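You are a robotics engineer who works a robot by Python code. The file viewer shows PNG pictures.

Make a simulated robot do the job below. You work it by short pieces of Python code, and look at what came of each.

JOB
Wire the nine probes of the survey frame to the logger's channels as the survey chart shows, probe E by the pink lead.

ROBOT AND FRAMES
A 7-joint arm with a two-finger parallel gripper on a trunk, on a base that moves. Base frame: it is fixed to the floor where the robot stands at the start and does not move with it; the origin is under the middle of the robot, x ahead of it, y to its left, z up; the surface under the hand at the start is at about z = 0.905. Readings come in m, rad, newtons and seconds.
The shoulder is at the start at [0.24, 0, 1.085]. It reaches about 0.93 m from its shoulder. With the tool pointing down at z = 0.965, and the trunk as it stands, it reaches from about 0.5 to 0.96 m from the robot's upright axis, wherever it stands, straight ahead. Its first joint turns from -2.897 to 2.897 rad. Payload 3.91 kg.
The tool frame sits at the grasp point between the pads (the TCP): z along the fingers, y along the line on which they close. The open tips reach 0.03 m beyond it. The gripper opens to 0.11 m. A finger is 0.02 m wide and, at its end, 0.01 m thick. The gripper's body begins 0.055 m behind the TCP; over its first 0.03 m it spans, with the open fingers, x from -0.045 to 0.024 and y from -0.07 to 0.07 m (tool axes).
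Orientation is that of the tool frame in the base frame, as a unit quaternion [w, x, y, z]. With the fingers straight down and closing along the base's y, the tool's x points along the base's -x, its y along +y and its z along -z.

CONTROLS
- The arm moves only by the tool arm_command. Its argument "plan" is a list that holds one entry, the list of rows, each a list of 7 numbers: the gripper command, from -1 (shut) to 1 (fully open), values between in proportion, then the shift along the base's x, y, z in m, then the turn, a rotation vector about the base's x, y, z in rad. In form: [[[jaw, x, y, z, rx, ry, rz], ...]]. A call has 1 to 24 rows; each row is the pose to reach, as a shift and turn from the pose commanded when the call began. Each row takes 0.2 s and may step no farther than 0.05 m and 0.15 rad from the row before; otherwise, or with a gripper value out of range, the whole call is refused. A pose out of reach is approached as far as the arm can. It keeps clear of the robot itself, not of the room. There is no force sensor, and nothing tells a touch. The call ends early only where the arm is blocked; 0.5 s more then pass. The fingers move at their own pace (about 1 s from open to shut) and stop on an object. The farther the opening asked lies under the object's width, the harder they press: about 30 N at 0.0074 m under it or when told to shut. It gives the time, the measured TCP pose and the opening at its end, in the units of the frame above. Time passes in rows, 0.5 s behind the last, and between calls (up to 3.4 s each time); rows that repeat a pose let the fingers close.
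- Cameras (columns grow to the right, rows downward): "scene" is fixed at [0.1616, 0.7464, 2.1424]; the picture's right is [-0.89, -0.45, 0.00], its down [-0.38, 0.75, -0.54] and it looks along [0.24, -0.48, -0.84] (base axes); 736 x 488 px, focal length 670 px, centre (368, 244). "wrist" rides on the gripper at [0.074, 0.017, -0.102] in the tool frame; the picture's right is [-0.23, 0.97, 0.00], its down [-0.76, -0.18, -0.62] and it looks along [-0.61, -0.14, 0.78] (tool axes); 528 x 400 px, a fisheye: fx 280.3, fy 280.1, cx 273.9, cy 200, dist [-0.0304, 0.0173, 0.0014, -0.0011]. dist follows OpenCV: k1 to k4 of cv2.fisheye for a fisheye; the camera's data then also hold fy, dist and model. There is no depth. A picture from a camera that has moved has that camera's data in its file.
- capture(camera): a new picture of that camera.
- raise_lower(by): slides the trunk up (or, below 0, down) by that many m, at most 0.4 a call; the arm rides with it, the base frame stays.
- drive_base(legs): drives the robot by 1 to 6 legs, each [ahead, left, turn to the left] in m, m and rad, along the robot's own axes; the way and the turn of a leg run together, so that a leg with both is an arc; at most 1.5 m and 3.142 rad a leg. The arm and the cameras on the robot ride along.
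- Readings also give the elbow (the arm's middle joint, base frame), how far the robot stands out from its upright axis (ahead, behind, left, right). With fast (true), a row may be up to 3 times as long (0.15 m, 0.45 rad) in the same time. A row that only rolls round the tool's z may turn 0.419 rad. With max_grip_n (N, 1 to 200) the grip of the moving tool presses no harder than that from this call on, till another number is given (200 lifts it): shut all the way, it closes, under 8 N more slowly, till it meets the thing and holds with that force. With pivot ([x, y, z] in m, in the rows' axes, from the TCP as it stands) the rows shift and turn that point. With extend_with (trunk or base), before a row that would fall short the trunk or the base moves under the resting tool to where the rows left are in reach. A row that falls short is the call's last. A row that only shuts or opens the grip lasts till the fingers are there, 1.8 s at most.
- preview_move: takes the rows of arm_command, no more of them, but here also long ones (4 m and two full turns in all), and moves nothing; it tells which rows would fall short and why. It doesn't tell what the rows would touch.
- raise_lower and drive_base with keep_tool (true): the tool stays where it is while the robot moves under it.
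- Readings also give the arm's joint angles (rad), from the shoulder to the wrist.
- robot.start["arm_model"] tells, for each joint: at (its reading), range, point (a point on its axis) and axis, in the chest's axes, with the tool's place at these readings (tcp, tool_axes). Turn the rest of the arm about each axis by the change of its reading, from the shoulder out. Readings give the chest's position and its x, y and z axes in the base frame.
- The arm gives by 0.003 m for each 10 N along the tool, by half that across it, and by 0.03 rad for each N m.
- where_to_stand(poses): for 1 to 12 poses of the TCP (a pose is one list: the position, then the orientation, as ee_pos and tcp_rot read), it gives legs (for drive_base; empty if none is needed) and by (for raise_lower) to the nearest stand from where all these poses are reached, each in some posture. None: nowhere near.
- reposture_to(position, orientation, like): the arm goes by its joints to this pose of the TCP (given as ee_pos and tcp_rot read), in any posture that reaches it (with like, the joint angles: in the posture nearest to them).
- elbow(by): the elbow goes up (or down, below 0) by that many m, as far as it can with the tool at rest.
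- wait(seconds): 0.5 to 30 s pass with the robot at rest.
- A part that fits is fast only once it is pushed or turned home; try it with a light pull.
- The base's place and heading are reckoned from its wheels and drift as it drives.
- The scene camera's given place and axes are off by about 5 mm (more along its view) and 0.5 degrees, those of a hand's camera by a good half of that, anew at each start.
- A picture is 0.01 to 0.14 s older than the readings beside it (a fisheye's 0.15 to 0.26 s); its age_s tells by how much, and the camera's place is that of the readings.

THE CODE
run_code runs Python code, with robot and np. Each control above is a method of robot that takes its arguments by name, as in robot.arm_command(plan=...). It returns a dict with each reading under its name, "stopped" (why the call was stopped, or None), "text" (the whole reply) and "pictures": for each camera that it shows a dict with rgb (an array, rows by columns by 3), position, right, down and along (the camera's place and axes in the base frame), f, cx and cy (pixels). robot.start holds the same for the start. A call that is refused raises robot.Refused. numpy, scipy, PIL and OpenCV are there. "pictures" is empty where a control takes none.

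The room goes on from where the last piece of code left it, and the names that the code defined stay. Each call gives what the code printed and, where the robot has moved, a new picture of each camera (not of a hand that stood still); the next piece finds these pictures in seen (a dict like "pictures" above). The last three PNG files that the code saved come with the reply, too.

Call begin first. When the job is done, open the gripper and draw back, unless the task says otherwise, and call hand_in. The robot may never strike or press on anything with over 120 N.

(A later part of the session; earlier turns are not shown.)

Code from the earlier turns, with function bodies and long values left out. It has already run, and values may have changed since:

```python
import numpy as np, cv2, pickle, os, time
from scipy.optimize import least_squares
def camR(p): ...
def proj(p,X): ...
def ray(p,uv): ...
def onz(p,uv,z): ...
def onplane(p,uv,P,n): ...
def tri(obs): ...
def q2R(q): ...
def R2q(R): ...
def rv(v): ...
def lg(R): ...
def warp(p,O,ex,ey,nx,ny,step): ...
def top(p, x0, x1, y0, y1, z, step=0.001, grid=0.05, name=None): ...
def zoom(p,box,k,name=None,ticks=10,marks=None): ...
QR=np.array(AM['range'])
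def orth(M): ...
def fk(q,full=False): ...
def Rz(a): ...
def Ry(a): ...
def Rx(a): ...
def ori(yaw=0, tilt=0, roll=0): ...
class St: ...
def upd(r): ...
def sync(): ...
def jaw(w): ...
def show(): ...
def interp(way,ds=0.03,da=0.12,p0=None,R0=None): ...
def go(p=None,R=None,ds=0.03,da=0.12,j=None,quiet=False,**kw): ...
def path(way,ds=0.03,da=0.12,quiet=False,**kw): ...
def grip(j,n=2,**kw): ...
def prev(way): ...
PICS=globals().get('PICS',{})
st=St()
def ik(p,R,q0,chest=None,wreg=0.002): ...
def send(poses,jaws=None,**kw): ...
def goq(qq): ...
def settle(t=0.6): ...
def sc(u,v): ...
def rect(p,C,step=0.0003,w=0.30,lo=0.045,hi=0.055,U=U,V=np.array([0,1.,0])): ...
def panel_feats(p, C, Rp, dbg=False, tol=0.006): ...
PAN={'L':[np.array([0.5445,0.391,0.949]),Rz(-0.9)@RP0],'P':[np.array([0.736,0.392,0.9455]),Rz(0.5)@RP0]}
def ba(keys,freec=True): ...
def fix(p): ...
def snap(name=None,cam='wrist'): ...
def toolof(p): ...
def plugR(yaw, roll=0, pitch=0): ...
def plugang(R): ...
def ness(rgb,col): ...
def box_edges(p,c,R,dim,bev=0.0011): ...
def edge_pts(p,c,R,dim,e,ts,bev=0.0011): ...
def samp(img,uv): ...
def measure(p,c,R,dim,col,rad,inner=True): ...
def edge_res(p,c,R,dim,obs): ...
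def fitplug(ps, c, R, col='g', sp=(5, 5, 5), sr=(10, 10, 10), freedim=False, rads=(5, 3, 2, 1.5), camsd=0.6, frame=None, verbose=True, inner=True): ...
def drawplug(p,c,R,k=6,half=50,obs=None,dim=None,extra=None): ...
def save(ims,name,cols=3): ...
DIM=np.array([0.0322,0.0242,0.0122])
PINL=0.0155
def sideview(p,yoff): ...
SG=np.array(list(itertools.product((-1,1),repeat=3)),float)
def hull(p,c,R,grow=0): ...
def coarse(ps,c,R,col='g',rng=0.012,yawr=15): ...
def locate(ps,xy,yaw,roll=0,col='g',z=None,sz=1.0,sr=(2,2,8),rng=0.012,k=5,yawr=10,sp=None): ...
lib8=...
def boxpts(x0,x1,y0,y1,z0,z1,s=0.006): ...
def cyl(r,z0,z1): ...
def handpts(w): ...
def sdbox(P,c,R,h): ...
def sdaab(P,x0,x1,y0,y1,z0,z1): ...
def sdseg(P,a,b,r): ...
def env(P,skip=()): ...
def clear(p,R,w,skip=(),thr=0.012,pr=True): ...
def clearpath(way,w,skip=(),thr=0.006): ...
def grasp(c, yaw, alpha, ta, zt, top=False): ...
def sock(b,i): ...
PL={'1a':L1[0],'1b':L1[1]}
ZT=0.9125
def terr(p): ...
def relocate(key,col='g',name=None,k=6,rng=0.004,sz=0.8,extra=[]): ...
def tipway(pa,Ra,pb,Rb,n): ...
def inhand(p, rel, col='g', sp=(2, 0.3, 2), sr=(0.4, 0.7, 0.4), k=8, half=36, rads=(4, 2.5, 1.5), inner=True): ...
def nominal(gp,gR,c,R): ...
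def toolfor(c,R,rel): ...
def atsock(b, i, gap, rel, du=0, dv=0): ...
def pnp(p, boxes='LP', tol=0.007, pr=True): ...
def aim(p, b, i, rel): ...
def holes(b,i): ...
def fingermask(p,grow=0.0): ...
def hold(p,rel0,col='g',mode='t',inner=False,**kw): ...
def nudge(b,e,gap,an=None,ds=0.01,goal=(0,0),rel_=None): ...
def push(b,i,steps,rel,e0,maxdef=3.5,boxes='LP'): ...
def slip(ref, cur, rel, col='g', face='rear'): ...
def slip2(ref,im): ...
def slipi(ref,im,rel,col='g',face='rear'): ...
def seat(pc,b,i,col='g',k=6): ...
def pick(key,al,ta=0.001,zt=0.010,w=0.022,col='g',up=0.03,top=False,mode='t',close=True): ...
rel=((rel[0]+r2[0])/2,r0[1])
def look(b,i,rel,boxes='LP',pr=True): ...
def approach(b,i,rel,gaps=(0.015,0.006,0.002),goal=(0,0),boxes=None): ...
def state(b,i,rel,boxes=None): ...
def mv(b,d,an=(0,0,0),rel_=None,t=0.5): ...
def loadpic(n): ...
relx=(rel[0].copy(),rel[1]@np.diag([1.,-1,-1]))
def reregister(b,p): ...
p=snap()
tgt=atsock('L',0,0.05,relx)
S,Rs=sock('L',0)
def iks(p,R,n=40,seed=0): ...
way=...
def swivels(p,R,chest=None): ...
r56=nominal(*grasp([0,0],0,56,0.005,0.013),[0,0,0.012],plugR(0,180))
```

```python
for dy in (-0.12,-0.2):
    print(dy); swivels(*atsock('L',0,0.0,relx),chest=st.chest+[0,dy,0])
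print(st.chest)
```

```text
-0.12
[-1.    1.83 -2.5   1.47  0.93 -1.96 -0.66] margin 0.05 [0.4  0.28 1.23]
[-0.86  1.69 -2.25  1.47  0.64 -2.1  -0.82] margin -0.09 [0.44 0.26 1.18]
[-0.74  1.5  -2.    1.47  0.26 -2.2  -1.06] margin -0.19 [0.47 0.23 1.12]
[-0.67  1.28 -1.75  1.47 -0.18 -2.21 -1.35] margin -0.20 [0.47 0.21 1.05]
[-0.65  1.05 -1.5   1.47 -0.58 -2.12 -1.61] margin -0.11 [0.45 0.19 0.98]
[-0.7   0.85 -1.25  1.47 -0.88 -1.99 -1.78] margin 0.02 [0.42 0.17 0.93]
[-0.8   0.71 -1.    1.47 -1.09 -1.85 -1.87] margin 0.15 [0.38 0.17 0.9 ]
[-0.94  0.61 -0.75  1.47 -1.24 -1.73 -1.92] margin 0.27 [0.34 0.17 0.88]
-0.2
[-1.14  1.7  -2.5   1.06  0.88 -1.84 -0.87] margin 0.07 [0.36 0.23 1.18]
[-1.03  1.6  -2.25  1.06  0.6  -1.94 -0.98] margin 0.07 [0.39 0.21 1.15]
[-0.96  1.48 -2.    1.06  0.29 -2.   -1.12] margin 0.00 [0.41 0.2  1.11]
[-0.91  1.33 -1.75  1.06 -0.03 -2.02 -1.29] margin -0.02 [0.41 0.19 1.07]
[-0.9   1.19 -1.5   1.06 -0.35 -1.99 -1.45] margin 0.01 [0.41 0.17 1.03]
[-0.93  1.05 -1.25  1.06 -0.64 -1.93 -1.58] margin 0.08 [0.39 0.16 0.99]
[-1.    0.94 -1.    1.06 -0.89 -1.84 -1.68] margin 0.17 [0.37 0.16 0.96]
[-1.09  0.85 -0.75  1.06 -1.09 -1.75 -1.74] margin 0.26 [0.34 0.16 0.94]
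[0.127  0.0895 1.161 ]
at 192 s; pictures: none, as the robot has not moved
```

```python
for roll,nm in ((-90,'t up, lean right'),(90,'t down, lean left')):
    for tp_ in (False,True):
        rr=nominal(*grasp([0,0],0,48,-0.002,0.009,tp_),[0,0,0.006],plugR(0,roll))
        g=atsock('L',0,-PINL,rr); print(nm,'cam on top' if tp_ else 'cam behind','z',g[1][:,2].round(2),'x',g[1][:,0].round(2)); clear(*g,0.03,thr=0.03); swivels(*g)
```

```text
t up, lean right cam behind z [ 0.38  0.66 -0.64] x [-0.32  0.75  0.58]
clear [(11.4, 'finger', 'logger')]
[-0.28  2.51 -2.5   2.34  0.13 -0.58 -1.24] margin -0.35 [0.45 0.18 1.43]
[-0.06  2.37 -2.25  2.34  0.32 -0.63 -1.57] margin -0.21 [0.49 0.13 1.4 ]
[ 0.14  2.12 -2.    2.34  0.53 -0.75 -1.99] margin 0.04 [0.54 0.08 1.34]
[ 0.28  1.67 -1.75  2.34  0.65 -1.02 -2.5 ] margin 0.22 [0.58 0.02 1.19]
[ 0.31  1.09 -1.5   2.34  0.59 -1.37 -3.01] margin -0.01 [0.54 0.02 1.  ]
[ 0.21  0.67 -1.25  2.34  0.45 -1.58  2.9 ] margin 0.10 [0.46 0.07 0.89]
[ 0.03  0.47 -1.    2.34  0.34 -1.67  2.69] margin 0.22 [0.41 0.11 0.85]
[-0.18  0.36 -0.75  2.34  0.27 -1.71  2.56] margin 0.22 [0.37 0.14 0.83]
t up, lean right cam on top z [ 0.38  0.66 -0.64] x [ 0.32 -0.75 -0.58]
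clear [(11.4, 'finger', 'logger')]
[-0.28  2.51 -2.5   2.34  6.41 -0.58  1.91] margin -3.55 [0.45 0.18 1.43]
[-0.06  2.37 -2.25  2.34  0.32 -0.63  1.57] margin -0.21 [0.49 0.13 1.4 ]
[ 0.14  2.12 -2.    2.34  0.53 -0.75  1.15] margin 0.04 [0.54 0.08 1.34]
[ 0.28  1.68 -1.75  2.34  0.65 -1.02  0.64] margin 0.22 [0.58 0.02 1.19]
[ 0.31  1.09 -1.5   2.34  0.59 -1.37  0.13] margin 0.22 [0.54 0.02 1.  ]
[ 0.21  0.67 -1.25  2.34  0.45 -1.58 -0.24] margin 0.22 [0.46 0.07 0.89]
[ 0.03  0.47 -1.    2.34  0.34 -1.67 -0.45] margin 0.22 [0.41 0.11 0.85]
[-0.18  0.36 -0.75  2.34  0.27 -1.71 -0.58] margin 0.22 [0.37 0.14 0.83]
t down, lean left cam behind z [ 0.36 -0.68 -0.64] x [-0.35 -0.74  0.58]
clear [(11.4, 'finger', 'logger')]
[-0.84  2.02 -2.5   1.25  2.08 -1.79  0.31] margin 0.07 [0.44 0.35 1.29]
[-0.73  1.92 -2.25  1.25  1.89 -1.93  0.37] margin 0.08 [0.47 0.34 1.26]
[-0.64  1.78 -2.    1.25  1.68 -2.09  0.41] margin -0.08 [0.49 0.33 1.22]
[-0.59  1.62 -1.75  1.25  1.43 -2.26  0.41] margin -0.25 [0.51 0.32 1.17]
[-0.58  1.44 -1.5   1.25  1.13 -2.43  0.33] margin -0.42 [0.51 0.31 1.12]
[-0.61  1.27 -1.25  1.25  0.75 -2.57  0.16] margin -0.57 [0.49 0.32 1.06]
[-0.68  1.12 -1.    1.25  0.29 -2.65 -0.11] margin -0.65 [0.47 0.32 1.02]
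[-0.79  1.01 -0.75  1.25 -0.18 -2.66 -0.42] margin -0.65 [0.43 0.33 0.99]
t down, lean left cam on top z [ 0.36 -0.68 -0.64] x [ 0.35  0.74 -0.58]
clear [(11.4, 'finger', 'logger')]
[-0.84  2.02 -2.5   1.25  2.08 -1.79 -2.83] margin 0.07 [0.44 0.35 1.29]
[-0.73  1.92 -2.25  1.25  1.89 -1.93 -2.77] margin 0.08 [0.47 0.34 1.26]
[-0.64  1.78 -2.    1.25  1.68 -2.09 -2.73] margin -0.08 [0.49 0.33 1.22]
[-0.59  1.62 -1.75  1.25  1.43 -2.26 -2.74] margin -0.25 [0.51 0.32 1.17]
[-0.58  1.44 -1.5   1.25  1.13 -2.43 -2.81] margin -0.43 [0.51 0.31 1.12]
[-0.61  1.27 -1.25  1.25  0.75 -2.57 -2.98] margin -0.57 [0.49 0.32 1.06]
[-0.68  1.12 -1.    1.25  3.43 -3.63 -0.11] margin -1.62 [0.47 0.32 1.02]
[-0.79  1.01 -0.75  1.25  2.96 -3.62 -0.42] margin -1.61 [0.43 0.33 0.99]
at 192 s; pictures: none, as the robot has not moved
```

```python
def place_pose(xy,yaw,roll,rel,w,marg=0.0015,pitch=0):
    Rp=plugR(yaw,roll,pitch); tp,tR=toolfor(np.array([xy[0],xy[1],1.0]),Rp,rel)
    zf=(tp+handpts(w)['finger']@tR.T)[:,2].min()-marg; zp=(np.array([0,0,1.0])+(SG*DIM/2)@Rp.T)[:,2].min()
    dz=ZT-min(zf,zp); print('plug above tray',round((zp+dz-ZT)*1e3,1),'finger',round((zf+marg+dz-ZT)*1e3,1))
    return tp+[0,0,dz],tR
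g=place_pose([0.675,0.14],-40,180+35,relx,0.018); clear(*g,0.018,thr=0.02); print(g[1][:,2])
way=[([0.55,0.50,1.12],ori(-30,-10)),([0.60,0.30,1.10],ori(-45,0)),([0.665,0.17,1.04],ori(-42,15)),(g[0]+[0,0,0.03],g[1]),g]
print(prev(way)); clearpath(way,0.012)
```

```text
plug above tray 3.5 finger 1.5
clear [(1.5, 'finger', 'tray'), (7.5, 'finger', 'table')]
[ 0.6852  0.0862 -0.7233]
every row is in reach
path clear {('finger', 'tray'): 3.2}
at 192 s; pictures: scene, wrist
```

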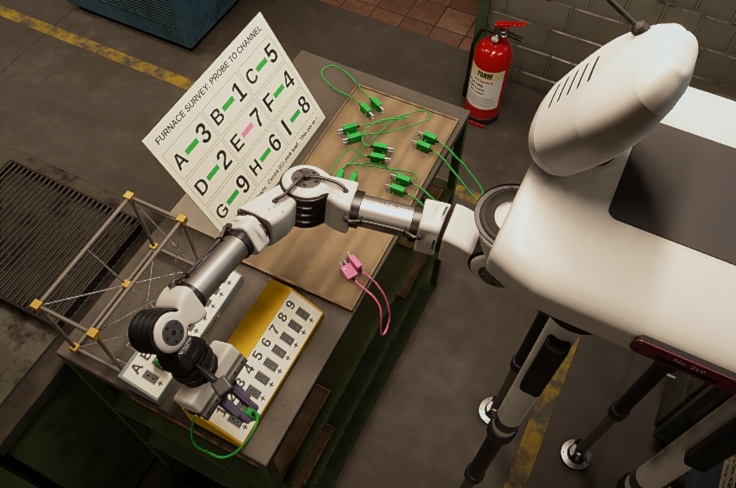

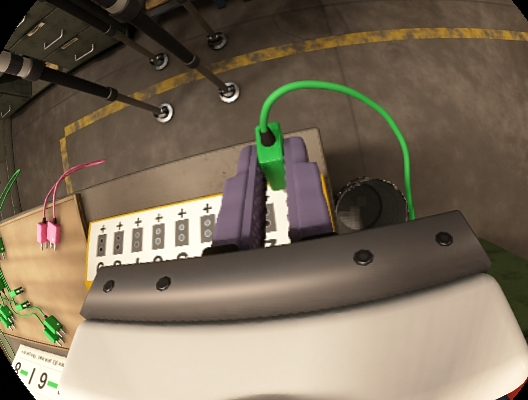

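```python
path(way[:2],ds=0.02); settle(); S1=snap(cam='scene')
path(way[2:4],ds=0.015); settle(); S2=snap(cam='scene')
save([zoom(S_,(100,200,360,460),3,ticks=0) for S_ in (S1,S2)],'a.png')
```

```text
t 195.4 p [0.5996 0.2981 1.1017] perr [-0.4 -1.9  1.7] rerr [-0.11  0.04 -0.03] w 0.0121 q [ 0.54  1.86 -1.37  1.99  1.92 -1.64  2.28] elb [0.5387, -0.0557, 1.2728] stop None
t 199.8 p [0.6543 0.1378 0.9814] perr [-0.7391  0.4427  0.9583] rerr [ 0.31 -0.14  0.34] w 0.0121 q [ 1.15  1.61 -1.71  2.51  0.73 -1.25  2.39] elb [0.4057, -0.2235, 1.1741] stop None
at 200 s; pictures: scene, wrist, a.png
```

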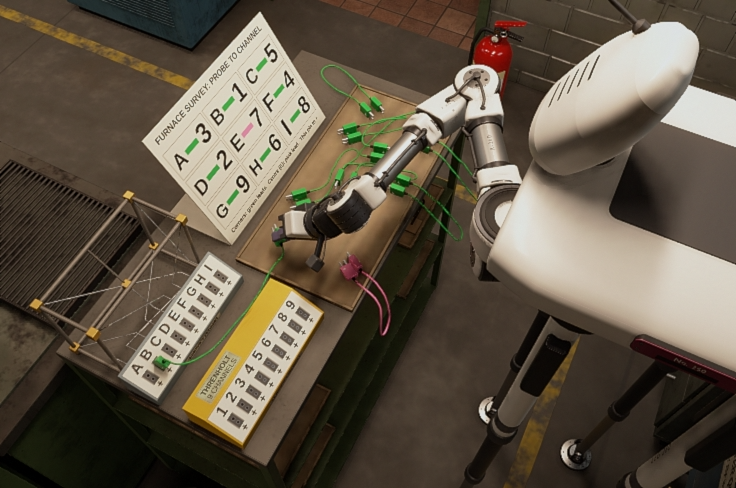

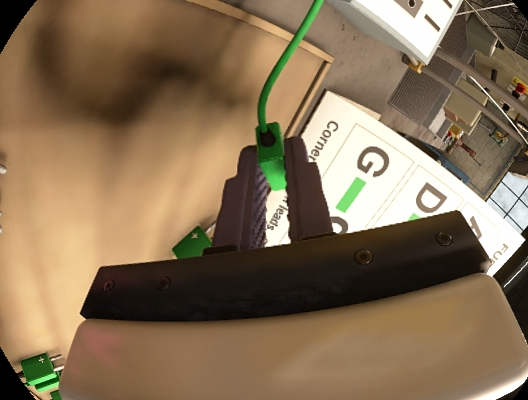

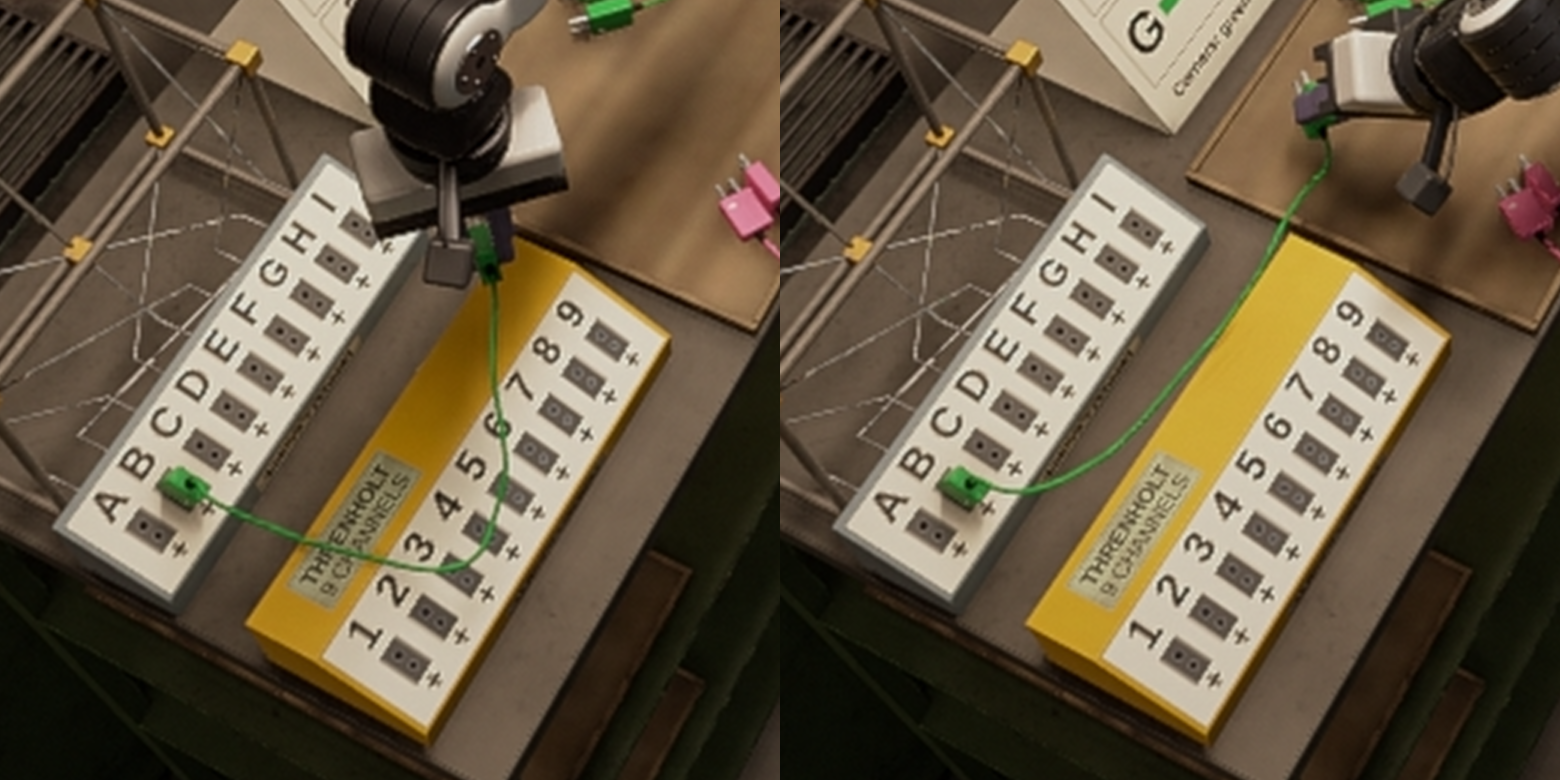

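```python
go(g[0]+[0,0,0.008],g[1],ds=0.01); go(g[0]-[0,0,0.0003],g[1],ds=0.004); settle(); pA=snap()
print(grip(jaw(0.018),2)); settle(); pB=snap()
right=Rz(-40)@[0,-1,0]
go(st.cp+right*0.012+[0,0,0.006],ds=0.004); go(st.cp+right*0.01+[0,0,0.02],ds=0.006); settle(); pC=snap()
go(st.cp+[0,0,0.03]); go([0.68,0.125,1.0],ori(-40,0),j=jaw(0.05)); settle(); p=snap()
save([zoom(q_,(220,70,340,210),4) for q_ in (pA,pB,pC,p)],'a.png',4)
```

```text
t 201.2 p [0.654  0.1358 0.961 ] perr [-1.0391 -1.5573  2.5583] rerr [0.2  0.07 0.2 ] w 0.0121 q [ 1.14  1.57 -1.79  2.49  0.64 -1.24  2.4 ] elb [0.4079, -0.226, 1.1631] stop None
t 202.8 p [0.6547 0.1372 0.9532] perr [-0.3391 -0.1573  3.0583] rerr [0.38 0.15 0.16] w 0.0121 q [ 1.14  1.56 -1.81  2.49  0.61 -1.24  2.4 ] elb [0.4061, -0.2244, 1.1577] stop None
0.0179
t 205.8 p [0.6476 0.1266 0.9573] perr [ 0.2743 -1.5648  1.1583] rerr [0.2  0.07 0.2 ] w 0.0179 q [ 1.18  1.56 -1.8   2.52  0.62 -1.23  2.38] elb [0.3959, -0.2289, 1.1574] stop None
t 207.0 p [0.6422 0.1202 0.9782] perr [ 1.3022 -0.3044  2.0583] rerr [0.38 0.15 0.16] w 0.0179 q [ 1.22  1.61 -1.74  2.54  0.7  -1.22  2.37] elb [0.3837, -0.2345, 1.1756] stop None
t 208.4 p [0.6416 0.1202 1.0077] perr [ 0.7022 -0.3044  1.5583] rerr [0.28 0.19 0.12] w 0.0179 q [ 1.23  1.66 -1.65  2.56  0.81 -1.23  2.36] elb [0.3784, -0.2346, 1.1987] stop None
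t 210.1 p [0.6806 0.124  1.0013] perr [ 0.6 -1.   1.3] rerr [-0.1   0.4  -0.13] w 0.0498 q [ 0.91  1.76 -1.6   1.96  1.74 -1.48  1.74] elb [0.4677, -0.1672, 1.2355] stop None
at 211 s; pictures: scene, wrist, a.png
```

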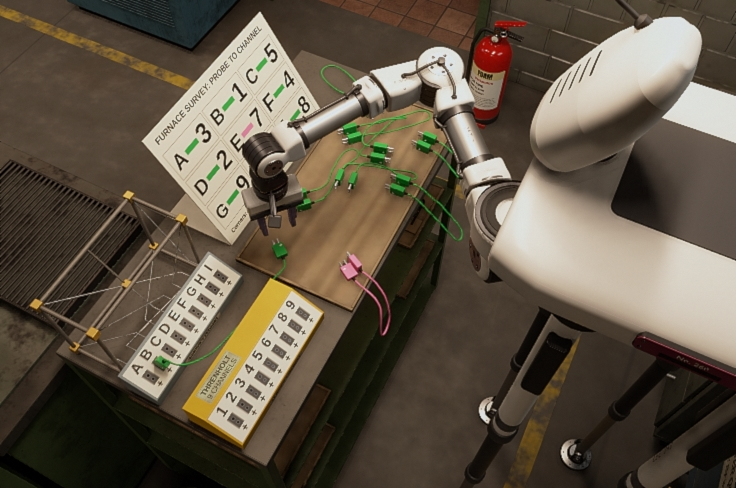

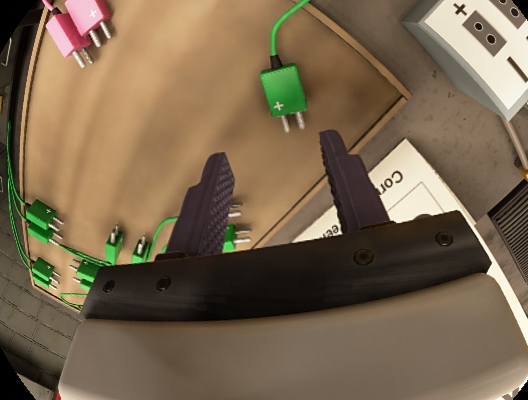

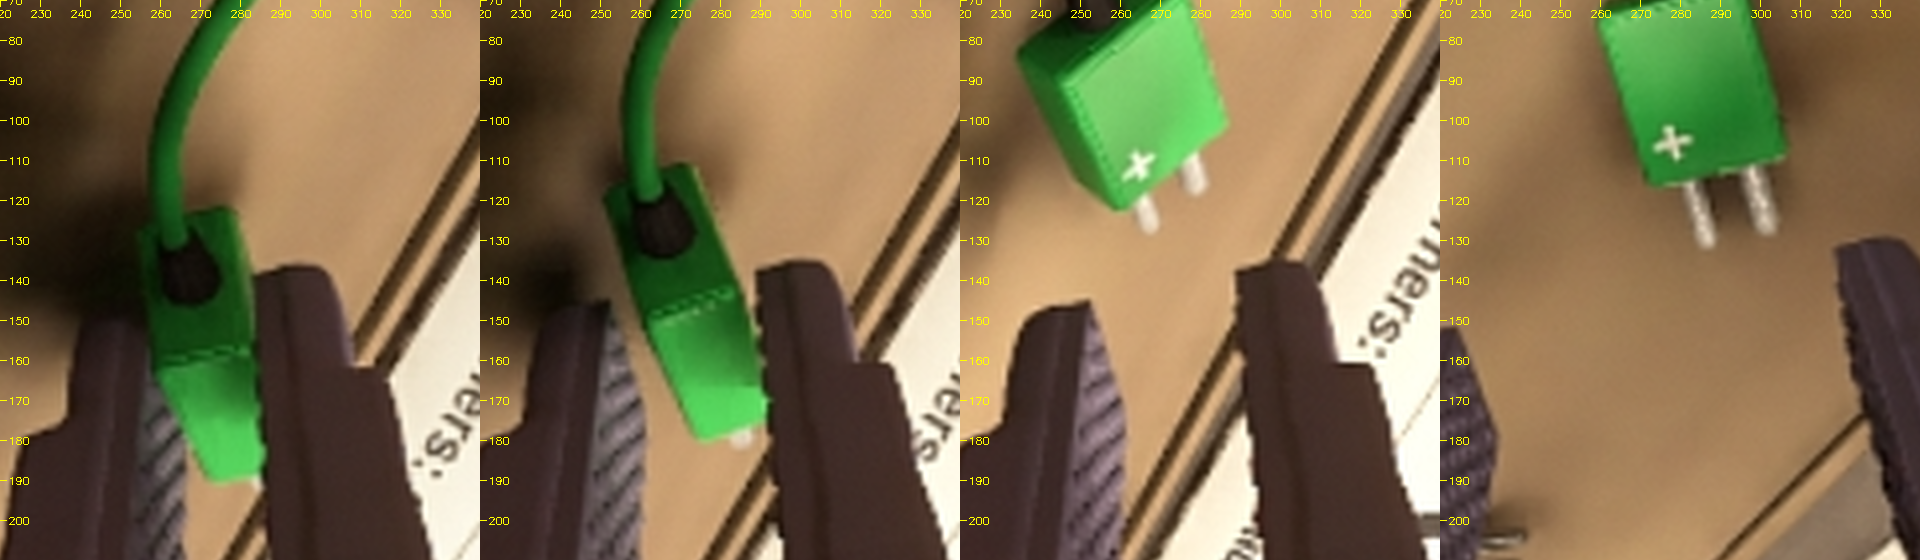

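```python
g0=onz(p,[[284,90]],ZT+0.01)[0]
c,R,im=locate([p],g0[:2],-42,-90); PL['1b']=(c,R); yaw=plugang(R)[0]
for al in (40,44,48):
    g=grasp(c,yaw,al,-0.002,ZT+0.009,True); print(al,end=' '); clear(*g,0.036,skip=['1b'],thr=0.02); swivels(*g)
save(im,'a.png')
```

```text
plug [0.6715 0.1462 0.9193] yaw,roll,pitch [-37.5 -88.6   0.2] n [98] med 0.25 sd [0.14 0.1  0.47 1.21 0.76 0.36]
40 clear [(-8.5, 'body', 'logger'), (2.6, 'finger', 'tray'), (8.6, 'finger', 'table'), (19.2, 'finger', 'rim')]
[ 0.16  2.4  -2.5   2.29  1.29 -0.99 -0.49] margin -0.23 [0.49 0.07 1.42]
[ 0.37  2.24 -2.25  2.29  1.22 -1.2  -0.57] margin -0.08 [0.51 0.01 1.38]
[ 0.57  1.97 -2.    2.29  1.1  -1.5  -0.7 ] margin 0.19 [ 0.53 -0.06  1.3 ]
[ 0.72  1.51 -1.75  2.29  0.84 -1.9  -0.97] margin 0.11 [ 0.52 -0.12  1.14]
[ 0.75  0.95 -1.5   2.29  0.33 -2.22 -1.5 ] margin -0.21 [ 0.47 -0.08  0.96]
[ 0.64  0.59 -1.25  2.29 -0.14 -2.25 -1.97] margin -0.25 [ 0.41 -0.01  0.88]
[ 0.46  0.41 -1.    2.29 -0.38 -2.2  -2.21] margin -0.19 [0.38 0.05 0.85]
[ 0.25  0.32 -0.75  2.29 -0.51 -2.15 -2.34] margin -0.14 [0.36 0.08 0.84]
44 clear [(-12.5, 'body', 'logger'), (2.1, 'finger', 'tray'), (8.1, 'finger', 'table'), (17.3, 'finger', 'rim'), (17.8, 'finger', 'logger')]
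[ 0.13  2.36 -2.5   2.3   1.24 -1.09 -0.43] margin -0.20 [0.5  0.08 1.41]
[ 0.35  2.2  -2.25  2.3   1.17 -1.3  -0.52] margin -0.04 [0.52 0.01 1.36]
[ 0.55  1.91 -2.    2.3   1.03 -1.61 -0.67] margin 0.25 [ 0.54 -0.06  1.28]
[ 0.71  1.43 -1.75  2.3   0.72 -2.   -1.01] margin 0.01 [ 0.52 -0.11  1.11]
[ 0.74  0.86 -1.5   2.3   0.12 -2.24 -1.62] margin -0.23 [ 0.45 -0.07  0.94]
[ 0.63  0.51 -1.25  2.3  -0.32 -2.2  -2.07] margin -0.20 [0.39 0.01 0.86]
[ 0.44  0.34 -1.    2.3  -0.51 -2.13 -2.27] margin -0.13 [0.37 0.06 0.84]
[ 0.23  0.27 -0.75  2.3  -0.6  -2.08 -2.37] margin -0.07 [0.35 0.09 0.83]
48 clear [(-16.5, 'body', 'logger'), (1.6, 'finger', 'tray'), (7.6, 'finger', 'table'), (11.5, 'wrist', 'logger'), (15.5, 'finger', 'rim'), (15.6, 'finger', 'logger')]
[ 0.11  2.32 -2.5   2.3   1.19 -1.19 -0.38] margin -0.16 [0.51 0.08 1.4 ]
[ 0.33  2.15 -2.25  2.3   1.11 -1.41 -0.48] margin 0.01 [0.53 0.01 1.35]
[ 0.54  1.85 -2.    2.3   0.95 -1.72 -0.66] margin 0.26 [ 0.54 -0.06  1.25]
[ 0.7   1.33 -1.75  2.3   0.56 -2.09 -1.08] margin -0.09 [ 0.52 -0.11  1.08]
[ 0.74  0.75 -1.5   2.3  -0.1  -2.23 -1.76] margin -0.23 [ 0.43 -0.05  0.91]
[ 0.62  0.42 -1.25  2.3  -0.48 -2.14 -2.16] margin -0.13 [0.37 0.03 0.85]
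[ 0.43  0.28 -1.    2.3  -0.63 -2.05 -2.31] margin -0.05 [0.35 0.07 0.83]
[ 0.21  0.22 -0.75  2.3  -0.7  -2.   -2.38] margin 0.00 [0.33 0.09 0.82]
at 211 s; pictures: a.png
```

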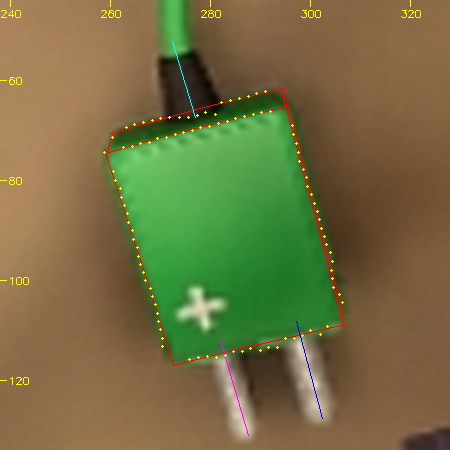

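```python
path([([0.67,0.14,1.02],ori(a,0)) for a in (20,80,142)]); settle(); S1=snap(cam='scene')
r0,rel,ims=pick('1b',0,ta=0.0,zt=0.003,w=0.04,top=True,mode='w')
save(ims+[zoom(S1,(220,130,330,240),5,ticks=0)],'a.png',2)
```

```text
t 217.2 p [0.6707 0.1391 1.0223] perr [ 0.7 -0.9  2.3] rerr [-0.22  0.07 -0.17] w 0.0498 q [ 0.89  1.64 -1.46  1.99  1.68 -1.65 -1.36] elb [0.4801, -0.166, 1.1938] stop None
plug [0.673 0.147 0.92 ] yaw,roll,pitch [-38.6 -90.3   1.2] n [125] med 0.16 sd [0.18 0.06 0.38 0.55 0.6  0.25]
clear [(3.0, 'finger', 'tray')]
t 220.8 p [0.6716 0.1469 0.9464] perr [ 1.0991 -0.552   0.9   ] rerr [-0.15 -0.07 -0.26] w 0.0401 q [ 0.87  1.54 -1.6   2.    1.53 -1.56 -1.33] elb [0.4845, -0.1601, 1.157] stop None
width 0.0239
in hand: shift a,w,t [ 1.9  -0.09  0.73] turn [0.   0.01 0.  ] n 80 med 0.12 c [ 1.9  0.1 26.3]
at 223 s; pictures: scene, wrist, a.png
```

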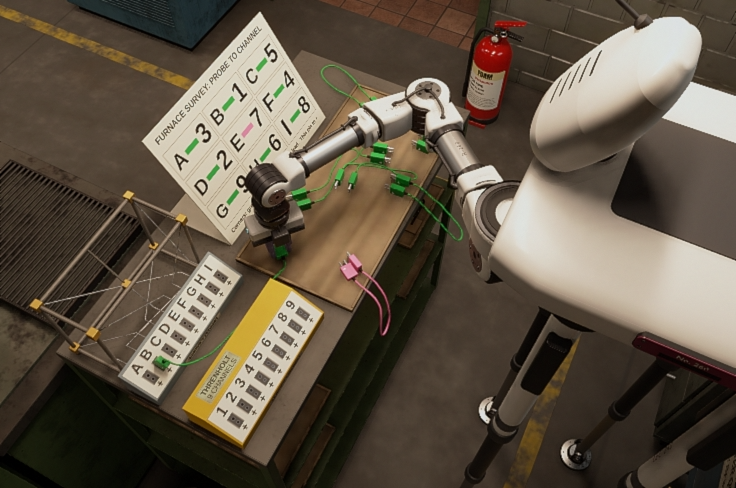

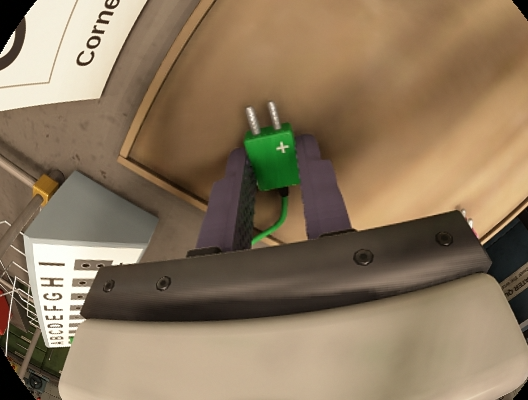

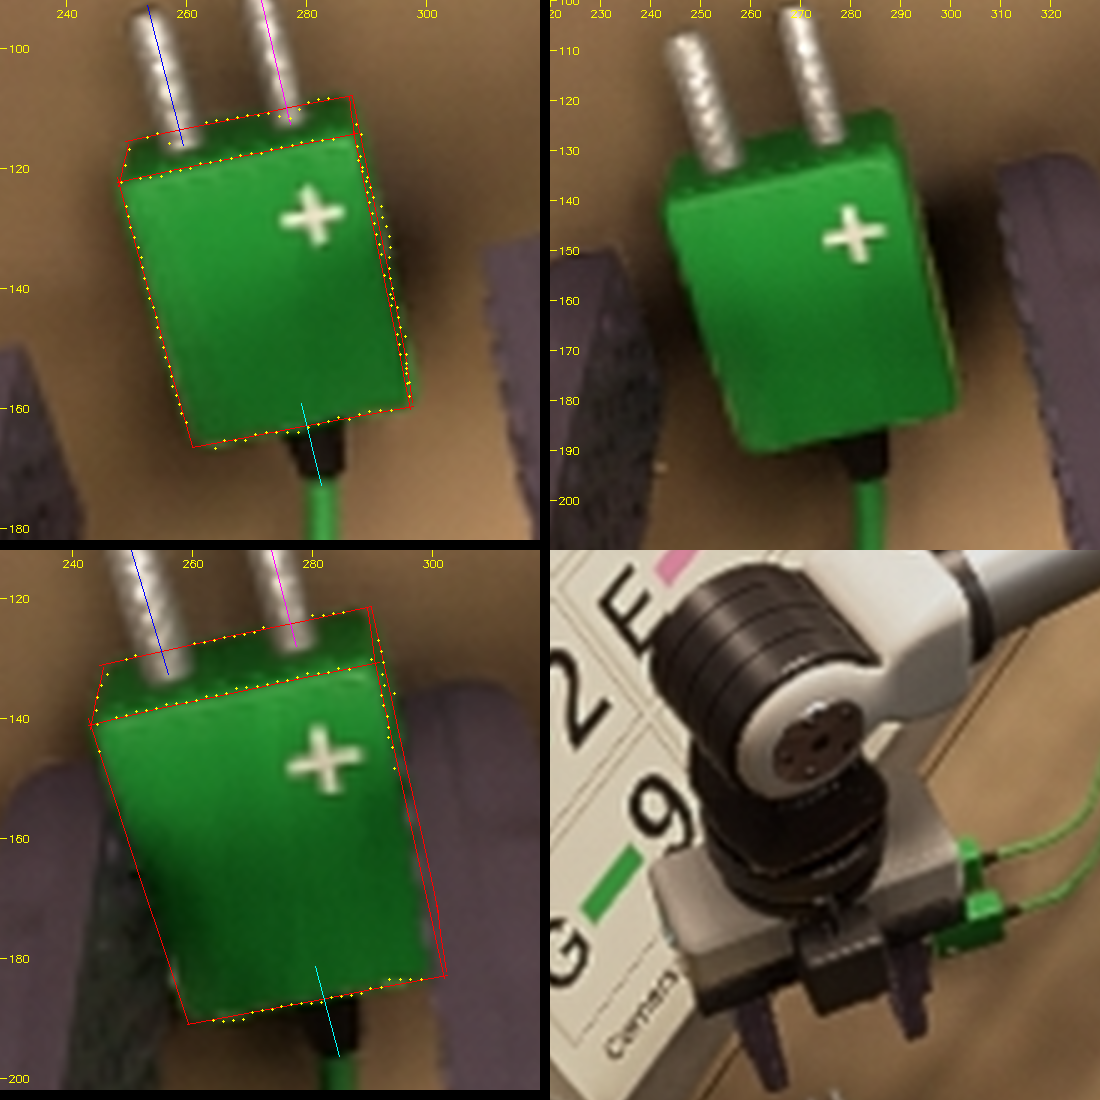

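```python
lib8=lib8.replace("boxpts(-.045,-.024,-.05,.05,-.092,-.055)","boxpts(-.045,-.024,-.024,.024,-.092,-.055)").replace("-.066,.066","-.064,.064"); open('lib8.py','w').write(lib8); exec(lib8)
c,R=PL['1b']
for yaw,xy in ((-38.6,c[:2]),(-25,[0.67,0.145]),(-20,[0.675,0.145])):
    for al in (44,48):
        g=grasp(xy,yaw,al,-0.001,ZT+0.0095,True); print(yaw,al,end=' '); clear(*g,0.028,skip=['1b'],thr=0.02); print(prev([g]))
```

```text
-38.6 44 clear [(-1.8, 'body', 'logger'), (2.6, 'finger', 'tray'), (8.6, 'finger', 'table'), (19.2, 'finger', 'rim')]
every row is in reach
-38.6 48 clear [(-4.8, 'body', 'logger'), (2.1, 'finger', 'tray'), (8.1, 'finger', 'table'), (11.4, 'wrist', 'logger'), (17.4, 'finger', 'rim'), (17.9, 'finger', 'logger')]
every row is in reach
-25 44 clear [(-1.9, 'body', 'logger'), (2.6, 'finger', 'tray'), (8.6, 'finger', 'table')]
every row is in reach
-25 48 clear [(-4.2, 'body', 'logger'), (2.1, 'finger', 'tray'), (8.1, 'finger', 'table'), (20.0, 'finger', 'rim')]
every row is in reach
-20 44 clear [(2.5, 'body', 'logger'), (2.6, 'finger', 'tray'), (8.6, 'finger', 'table')]
every row is in reach
-20 48 clear [(-0.4, 'body', 'logger'), (2.1, 'finger', 'tray'), (8.1, 'finger', 'table')]
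every row is in reach
at 223 s; pictures: scene, wrist
```

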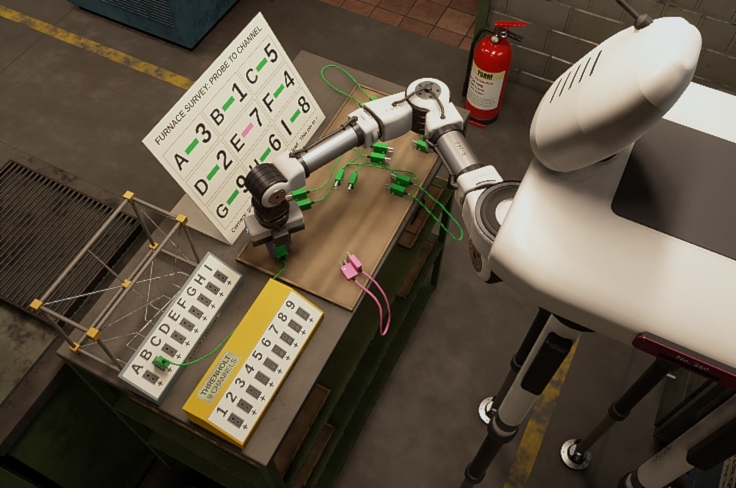

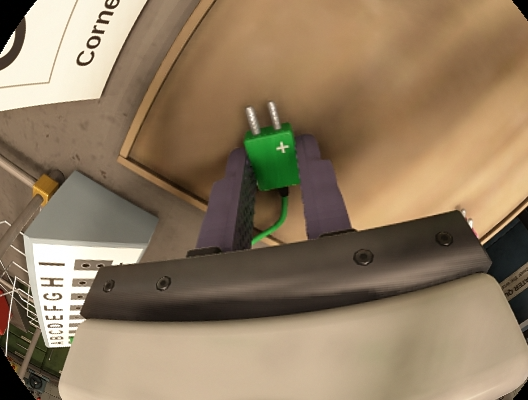

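```python
xy=[0.68,0.131]; yaw=-38
gb=grasp(xy,yaw,42,-0.002,ZT+0.009,True); clear(*gb,0.028,skip=['1b'],thr=0.02)
ga=toolfor(np.array([xy[0],xy[1],ZT+0.006]),plugR(yaw,-90),rel)
go(st.cp+[0,0,0.004],quiet=True); go(ga[0]+[0,0,0.004],ga[1],ds=0.005,quiet=True); go(ga[0]-[0,0,0.0005],ds=0.004)
print(grip(jaw(0.028),2)); settle(0.5); pA=snap()
w_=tipway(st.cp,st.cR,st.cp+[0,0,0.004],st.cR,1); send(w_+tipway(*w_[-1],gb[0],gb[1],10)); show(); settle(); pB=snap()
save([zoom(q_,(220,80,330,220),5) for q_ in (pA,pB)],'a.png',4)
```

```text
clear [(2.3, 'finger', 'tray'), (8.3, 'finger', 'table'), (9.3, 'body', 'logger')]
t 225.2 p [0.6801 0.1319 0.9467] perr [ 1.5401 -0.3426  2.4328] rerr [-0.17 -0.17 -0.42] w 0.0239 q [ 0.89  1.55 -1.6   1.98  1.53 -1.55 -1.39] elb [0.4783, -0.1687, 1.1597] stop None
0.028
t 229.3 p [0.6617 0.1429 0.9452] perr [-0.9055 -1.6901  1.4057] rerr [ 0.2  -0.23 -0.15] w 0.028 q [ 0.7   1.71 -1.86  2.28  0.92 -1.74 -0.85] elb [0.5231, -0.1165, 1.2106] stop None
at 230 s; pictures: scene, wrist, a.png
```

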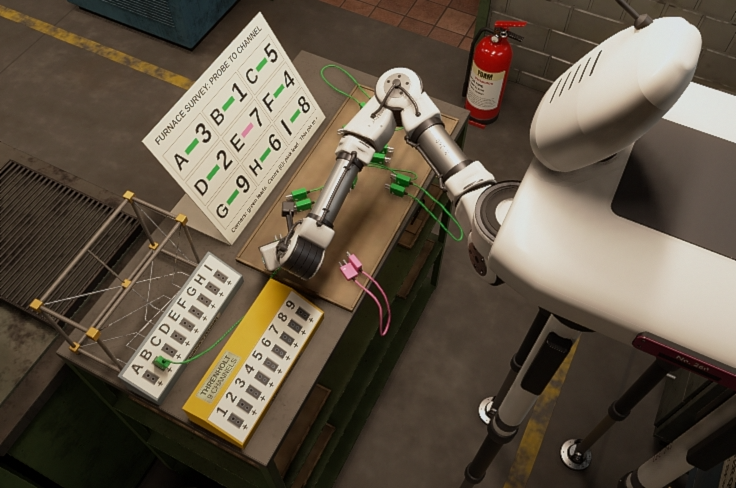

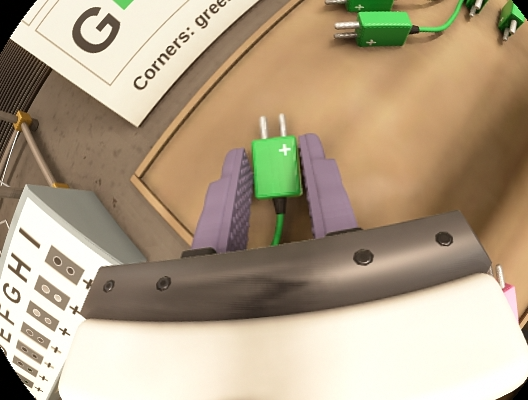

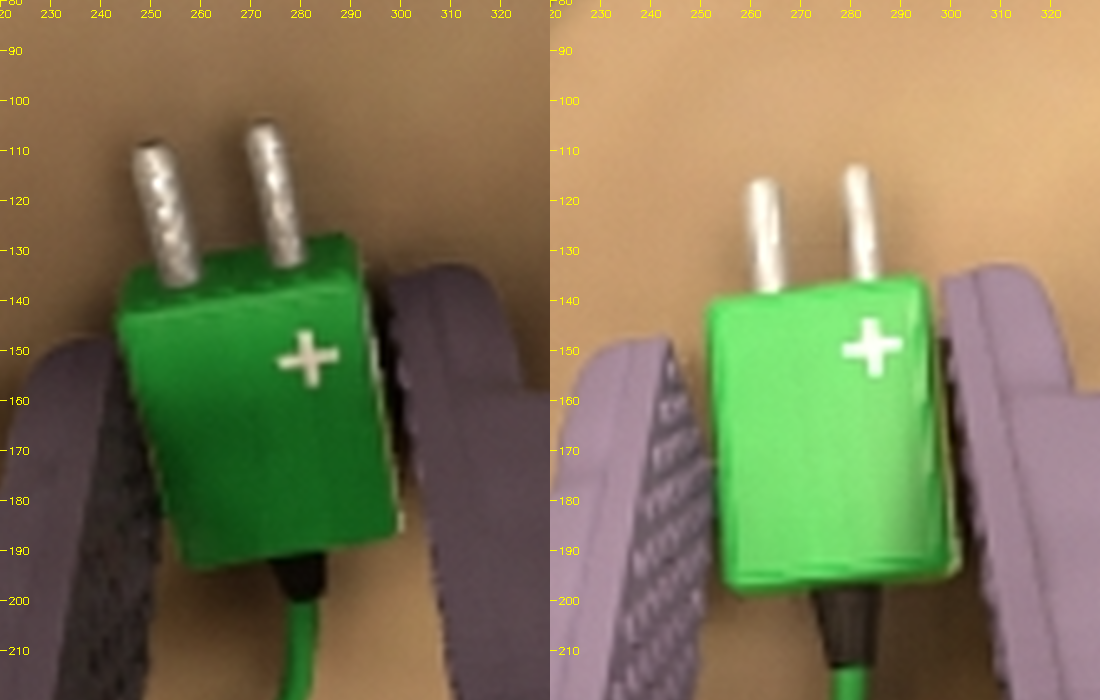

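```python
r0=nominal(*gb,[xy[0],xy[1],ZT+0.006],plugR(yaw,-90))
print(grip(-1,3)); settle(); p=snap('grip')
rel,im0=hold(p,r0,mode='w',inner=True,k=6,half=55,rads=(8,4,2.5,1.5),sp=(6,0.15,1.5))
r2,im1=hold(p,rel,mode='w',inner=True,k=6,half=55,sp=(6,0.15,1.5),sr=(0.05,4,0.05))
go(st.cp+[0,0.008,0.04],ds=0.01); settle(); p=snap()
r3,im2=hold(p,rel,mode='w',inner=True,k=6,half=55,sp=(6,0.15,1.5),sr=(0.05,4,0.05))
save([im0,im1,im2],'a.png')
```

```text
0.0239
in hand: shift a,w,t [ 1.66  0.15 -0.91] turn [-0.  0.  0.] n 14 med 0.34 c [ 0.1 -0.2 35.4]
in hand: shift a,w,t [-0.75  0.12 -1.66] turn [-0.    1.83 -0.  ] n 16 med 0.29 c [-1.6 -0.3 36.1]
t 233.3 p [0.6629 0.1514 0.9856] perr [ 0.2945 -1.1901  1.8057] rerr [ 0.27 -0.14 -0.27] w 0.0239 q [ 0.68  1.82 -1.79  2.29  1.06 -1.72 -0.85] elb [0.5184, -0.1069, 1.2529] stop None
in hand: shift a,w,t [ 0.44  0.17 -1.1 ] turn [-0.    1.12  0.  ] n 20 med 0.3 c [-0.3 -0.3 36.5]
at 234 s; pictures: scene, wrist, a.png
```

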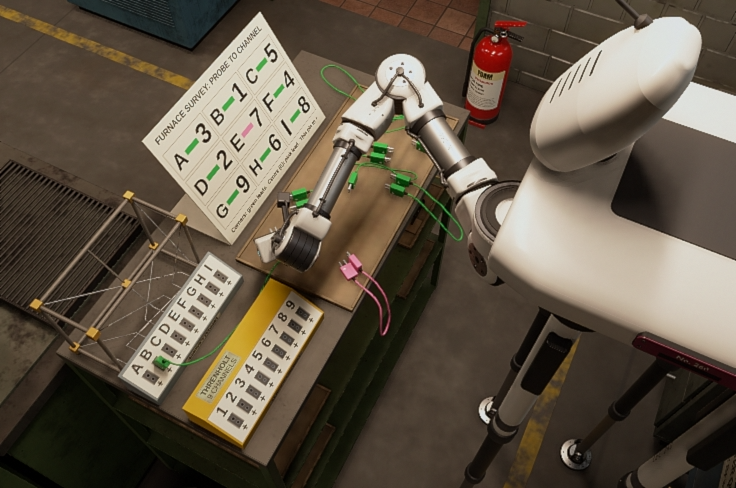

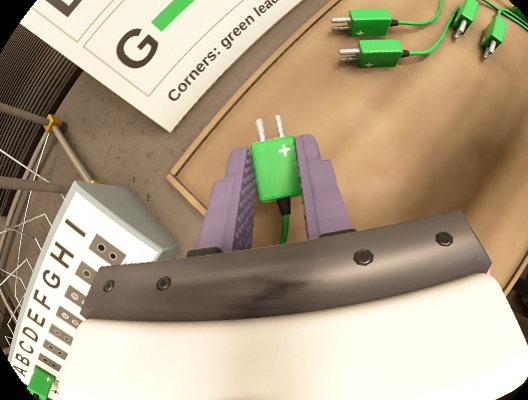

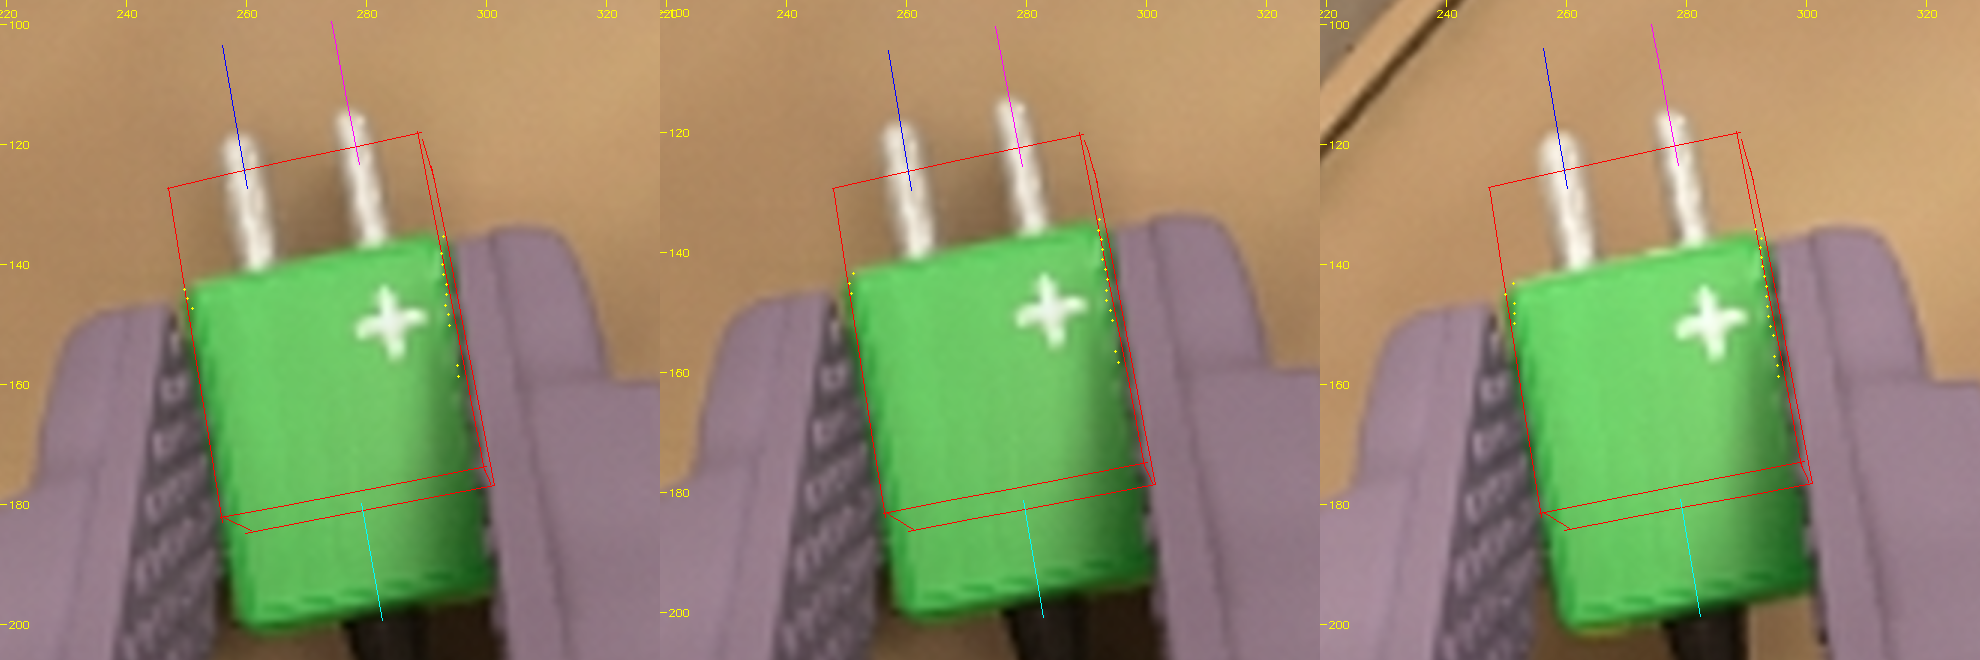

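```python
def hold2(p,r0,col='g',mode='t',rng=12,pitch=0.05,k=6,half=50):
    q=dict(p); q['occ']=fingermask(p); tp,tR=toolof(p); best=None
    M=np.clip(ness(cv2.GaussianBlur(p['rgb'],(0,0),0.8),col),0,1); free=q['occ']==0
    for s_ in np.arange(-rng,rng+.1,1.0):
        c=tp+tR@(r0[0]+r0[1][:,0]*s_*1e-3); R=tR@r0[1]; m=np.zeros(M.shape,np.uint8)
        cv2.fillConvexPoly(m,np.round(hull(p,c,R,0.003)*16).astype(np.int32),1,8,4); cv2.fillConvexPoly(m,np.round(hull(p,c,R,-0.0003)*16).astype(np.int32),2,8,4)
        sc_=M[(m==2)&free].mean()-M[(m==1)&free].mean()
        if best is None or sc_>best[0]: best=(sc_,s_)
    rg=(r0[0]+r0[1][:,0]*best[1]*1e-3,r0[1])
    rel,im=hold(p,rg,col,mode,inner=True,k=k,half=half,sp=(4,2,0.15) if mode=='t' else (4,0.15,1.2),sr=(0.05,0.05,pitch) if mode=='t' else (0.05,pitch,0.05))
    print('   total shift',(r0[1].T@(rel[0]-r0[0])*1e3).round(2)); return rel,im
rel,im0=hold2(PICS['grip'],r0,mode='w'); r2,im1=hold2(p,r0,mode='w'); r3,im2=hold2(p,r0,mode='w',pitch=4)
for gp_ in (0.02,-PINL): clear(*atsock('L',0,gp_,rel),0.03,thr=0.04)
save([im0,im1,im2],'a.png')
```

```text
in hand: shift a,w,t [-0.12  0.05 -0.88] turn [-0.   -0.01 -0.  ] n 74 med 0.24 c [-7.1 -0.  28.8]
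   total shift [-8.12  0.05 -0.88]
in hand: shift a,w,t [-0.25 -0.   -0.76] turn [-0.   -0.   -0.01] n 75 med 0.32 c [-7.2  0.  28.6]
   total shift [-8.25 -0.   -0.76]
in hand: shift a,w,t [ 0.04  0.12 -1.46] turn [-0.   -3.6  -0.01] n 76 med 0.2 c [-7.4 -0.1 29.3]
   total shift [-7.96  0.12 -1.46]
clear [(38.0, 'finger', 'logger')]
clear [(2.5, 'finger', 'logger'), (25.7, 'cam', 'logger'), (34.8, 'finger', 'table')]
at 234 s; pictures: a.png
```

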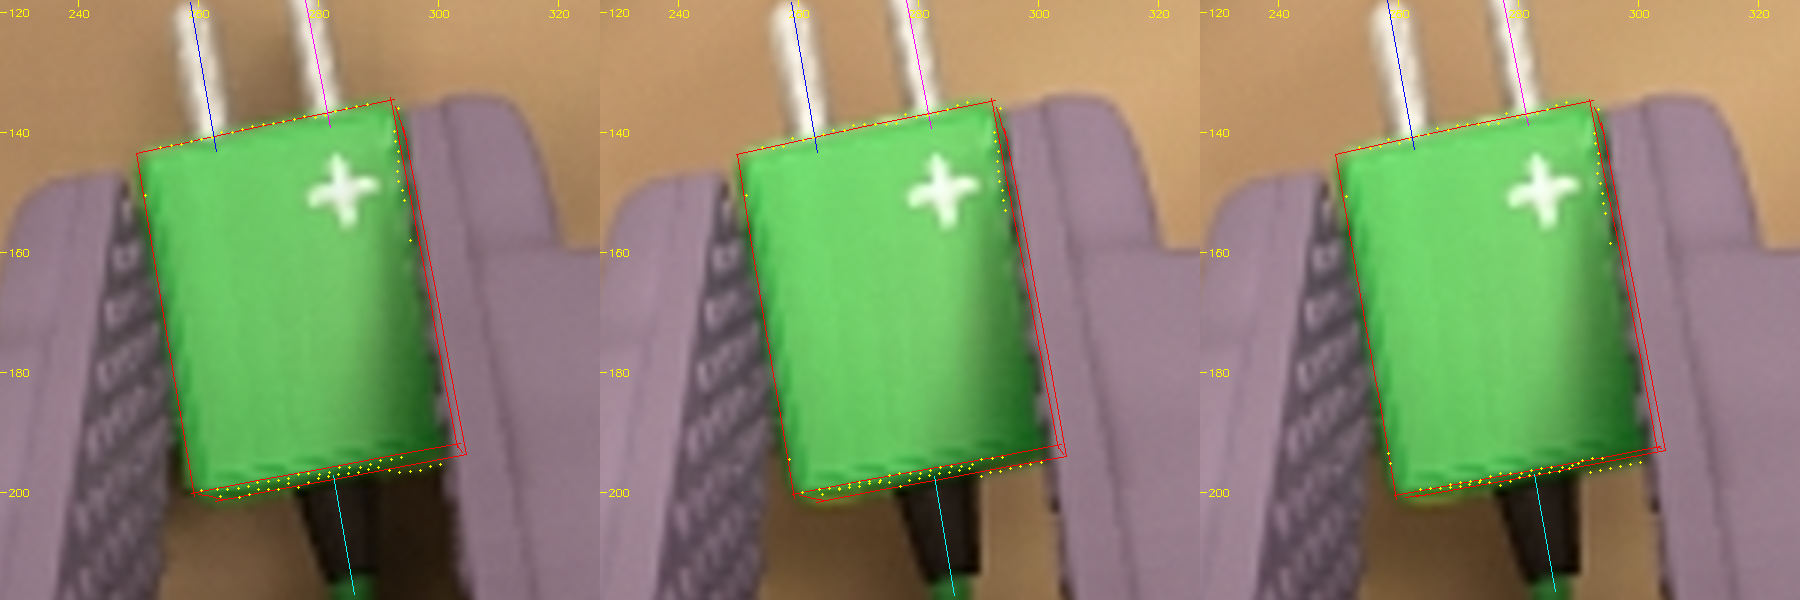

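```python
PL.pop('1b',None)
pre=atsock('L',0,0.045,rel)
way=[([0.65,0.22,1.07],ori(135,-15)),([0.59,0.42,1.12],ori(120,10)),([0.56,0.60,1.11],ori(105,30)),(pre[0]+[0,0.03,0.02],pre[1]),pre]
print(prev(way+[atsock('L',0,-0.024,rel)])); clearpath(way,0.024)
path(way,ds=0.022); settle(); pc,e,an=look('L',0,rel,'L')
tp,tR=toolof(pc); save([drawplug(pc,tp+tR@rel[0],tR@rel[1],4,110,extra=holes('L',0))],'a.png')
```

```text
every row is in reach
path clear {}
t 241.8 p [0.5024 0.4835 1.0312] perr [ 1.3168 -0.3156  1.19  ] rerr [-0.19  0.43 -0.16] w 0.0239 q [ 0.34  1.58 -1.62  2.43  0.68 -1.06  0.56] elb [0.5781, 0.0038, 1.1646] stop None
pnp n 6 med 0.15 max 0.26 corr [ 1.02  0.97  0.21 -0.05 -0.13 -0.14] sd [0.34 0.48 0.34]
pins at u,v,n [ 2.22  0.76 42.24] turn [-0.16  0.02 -0.35]
at 243 s; pictures: scene, wrist, a.png
```

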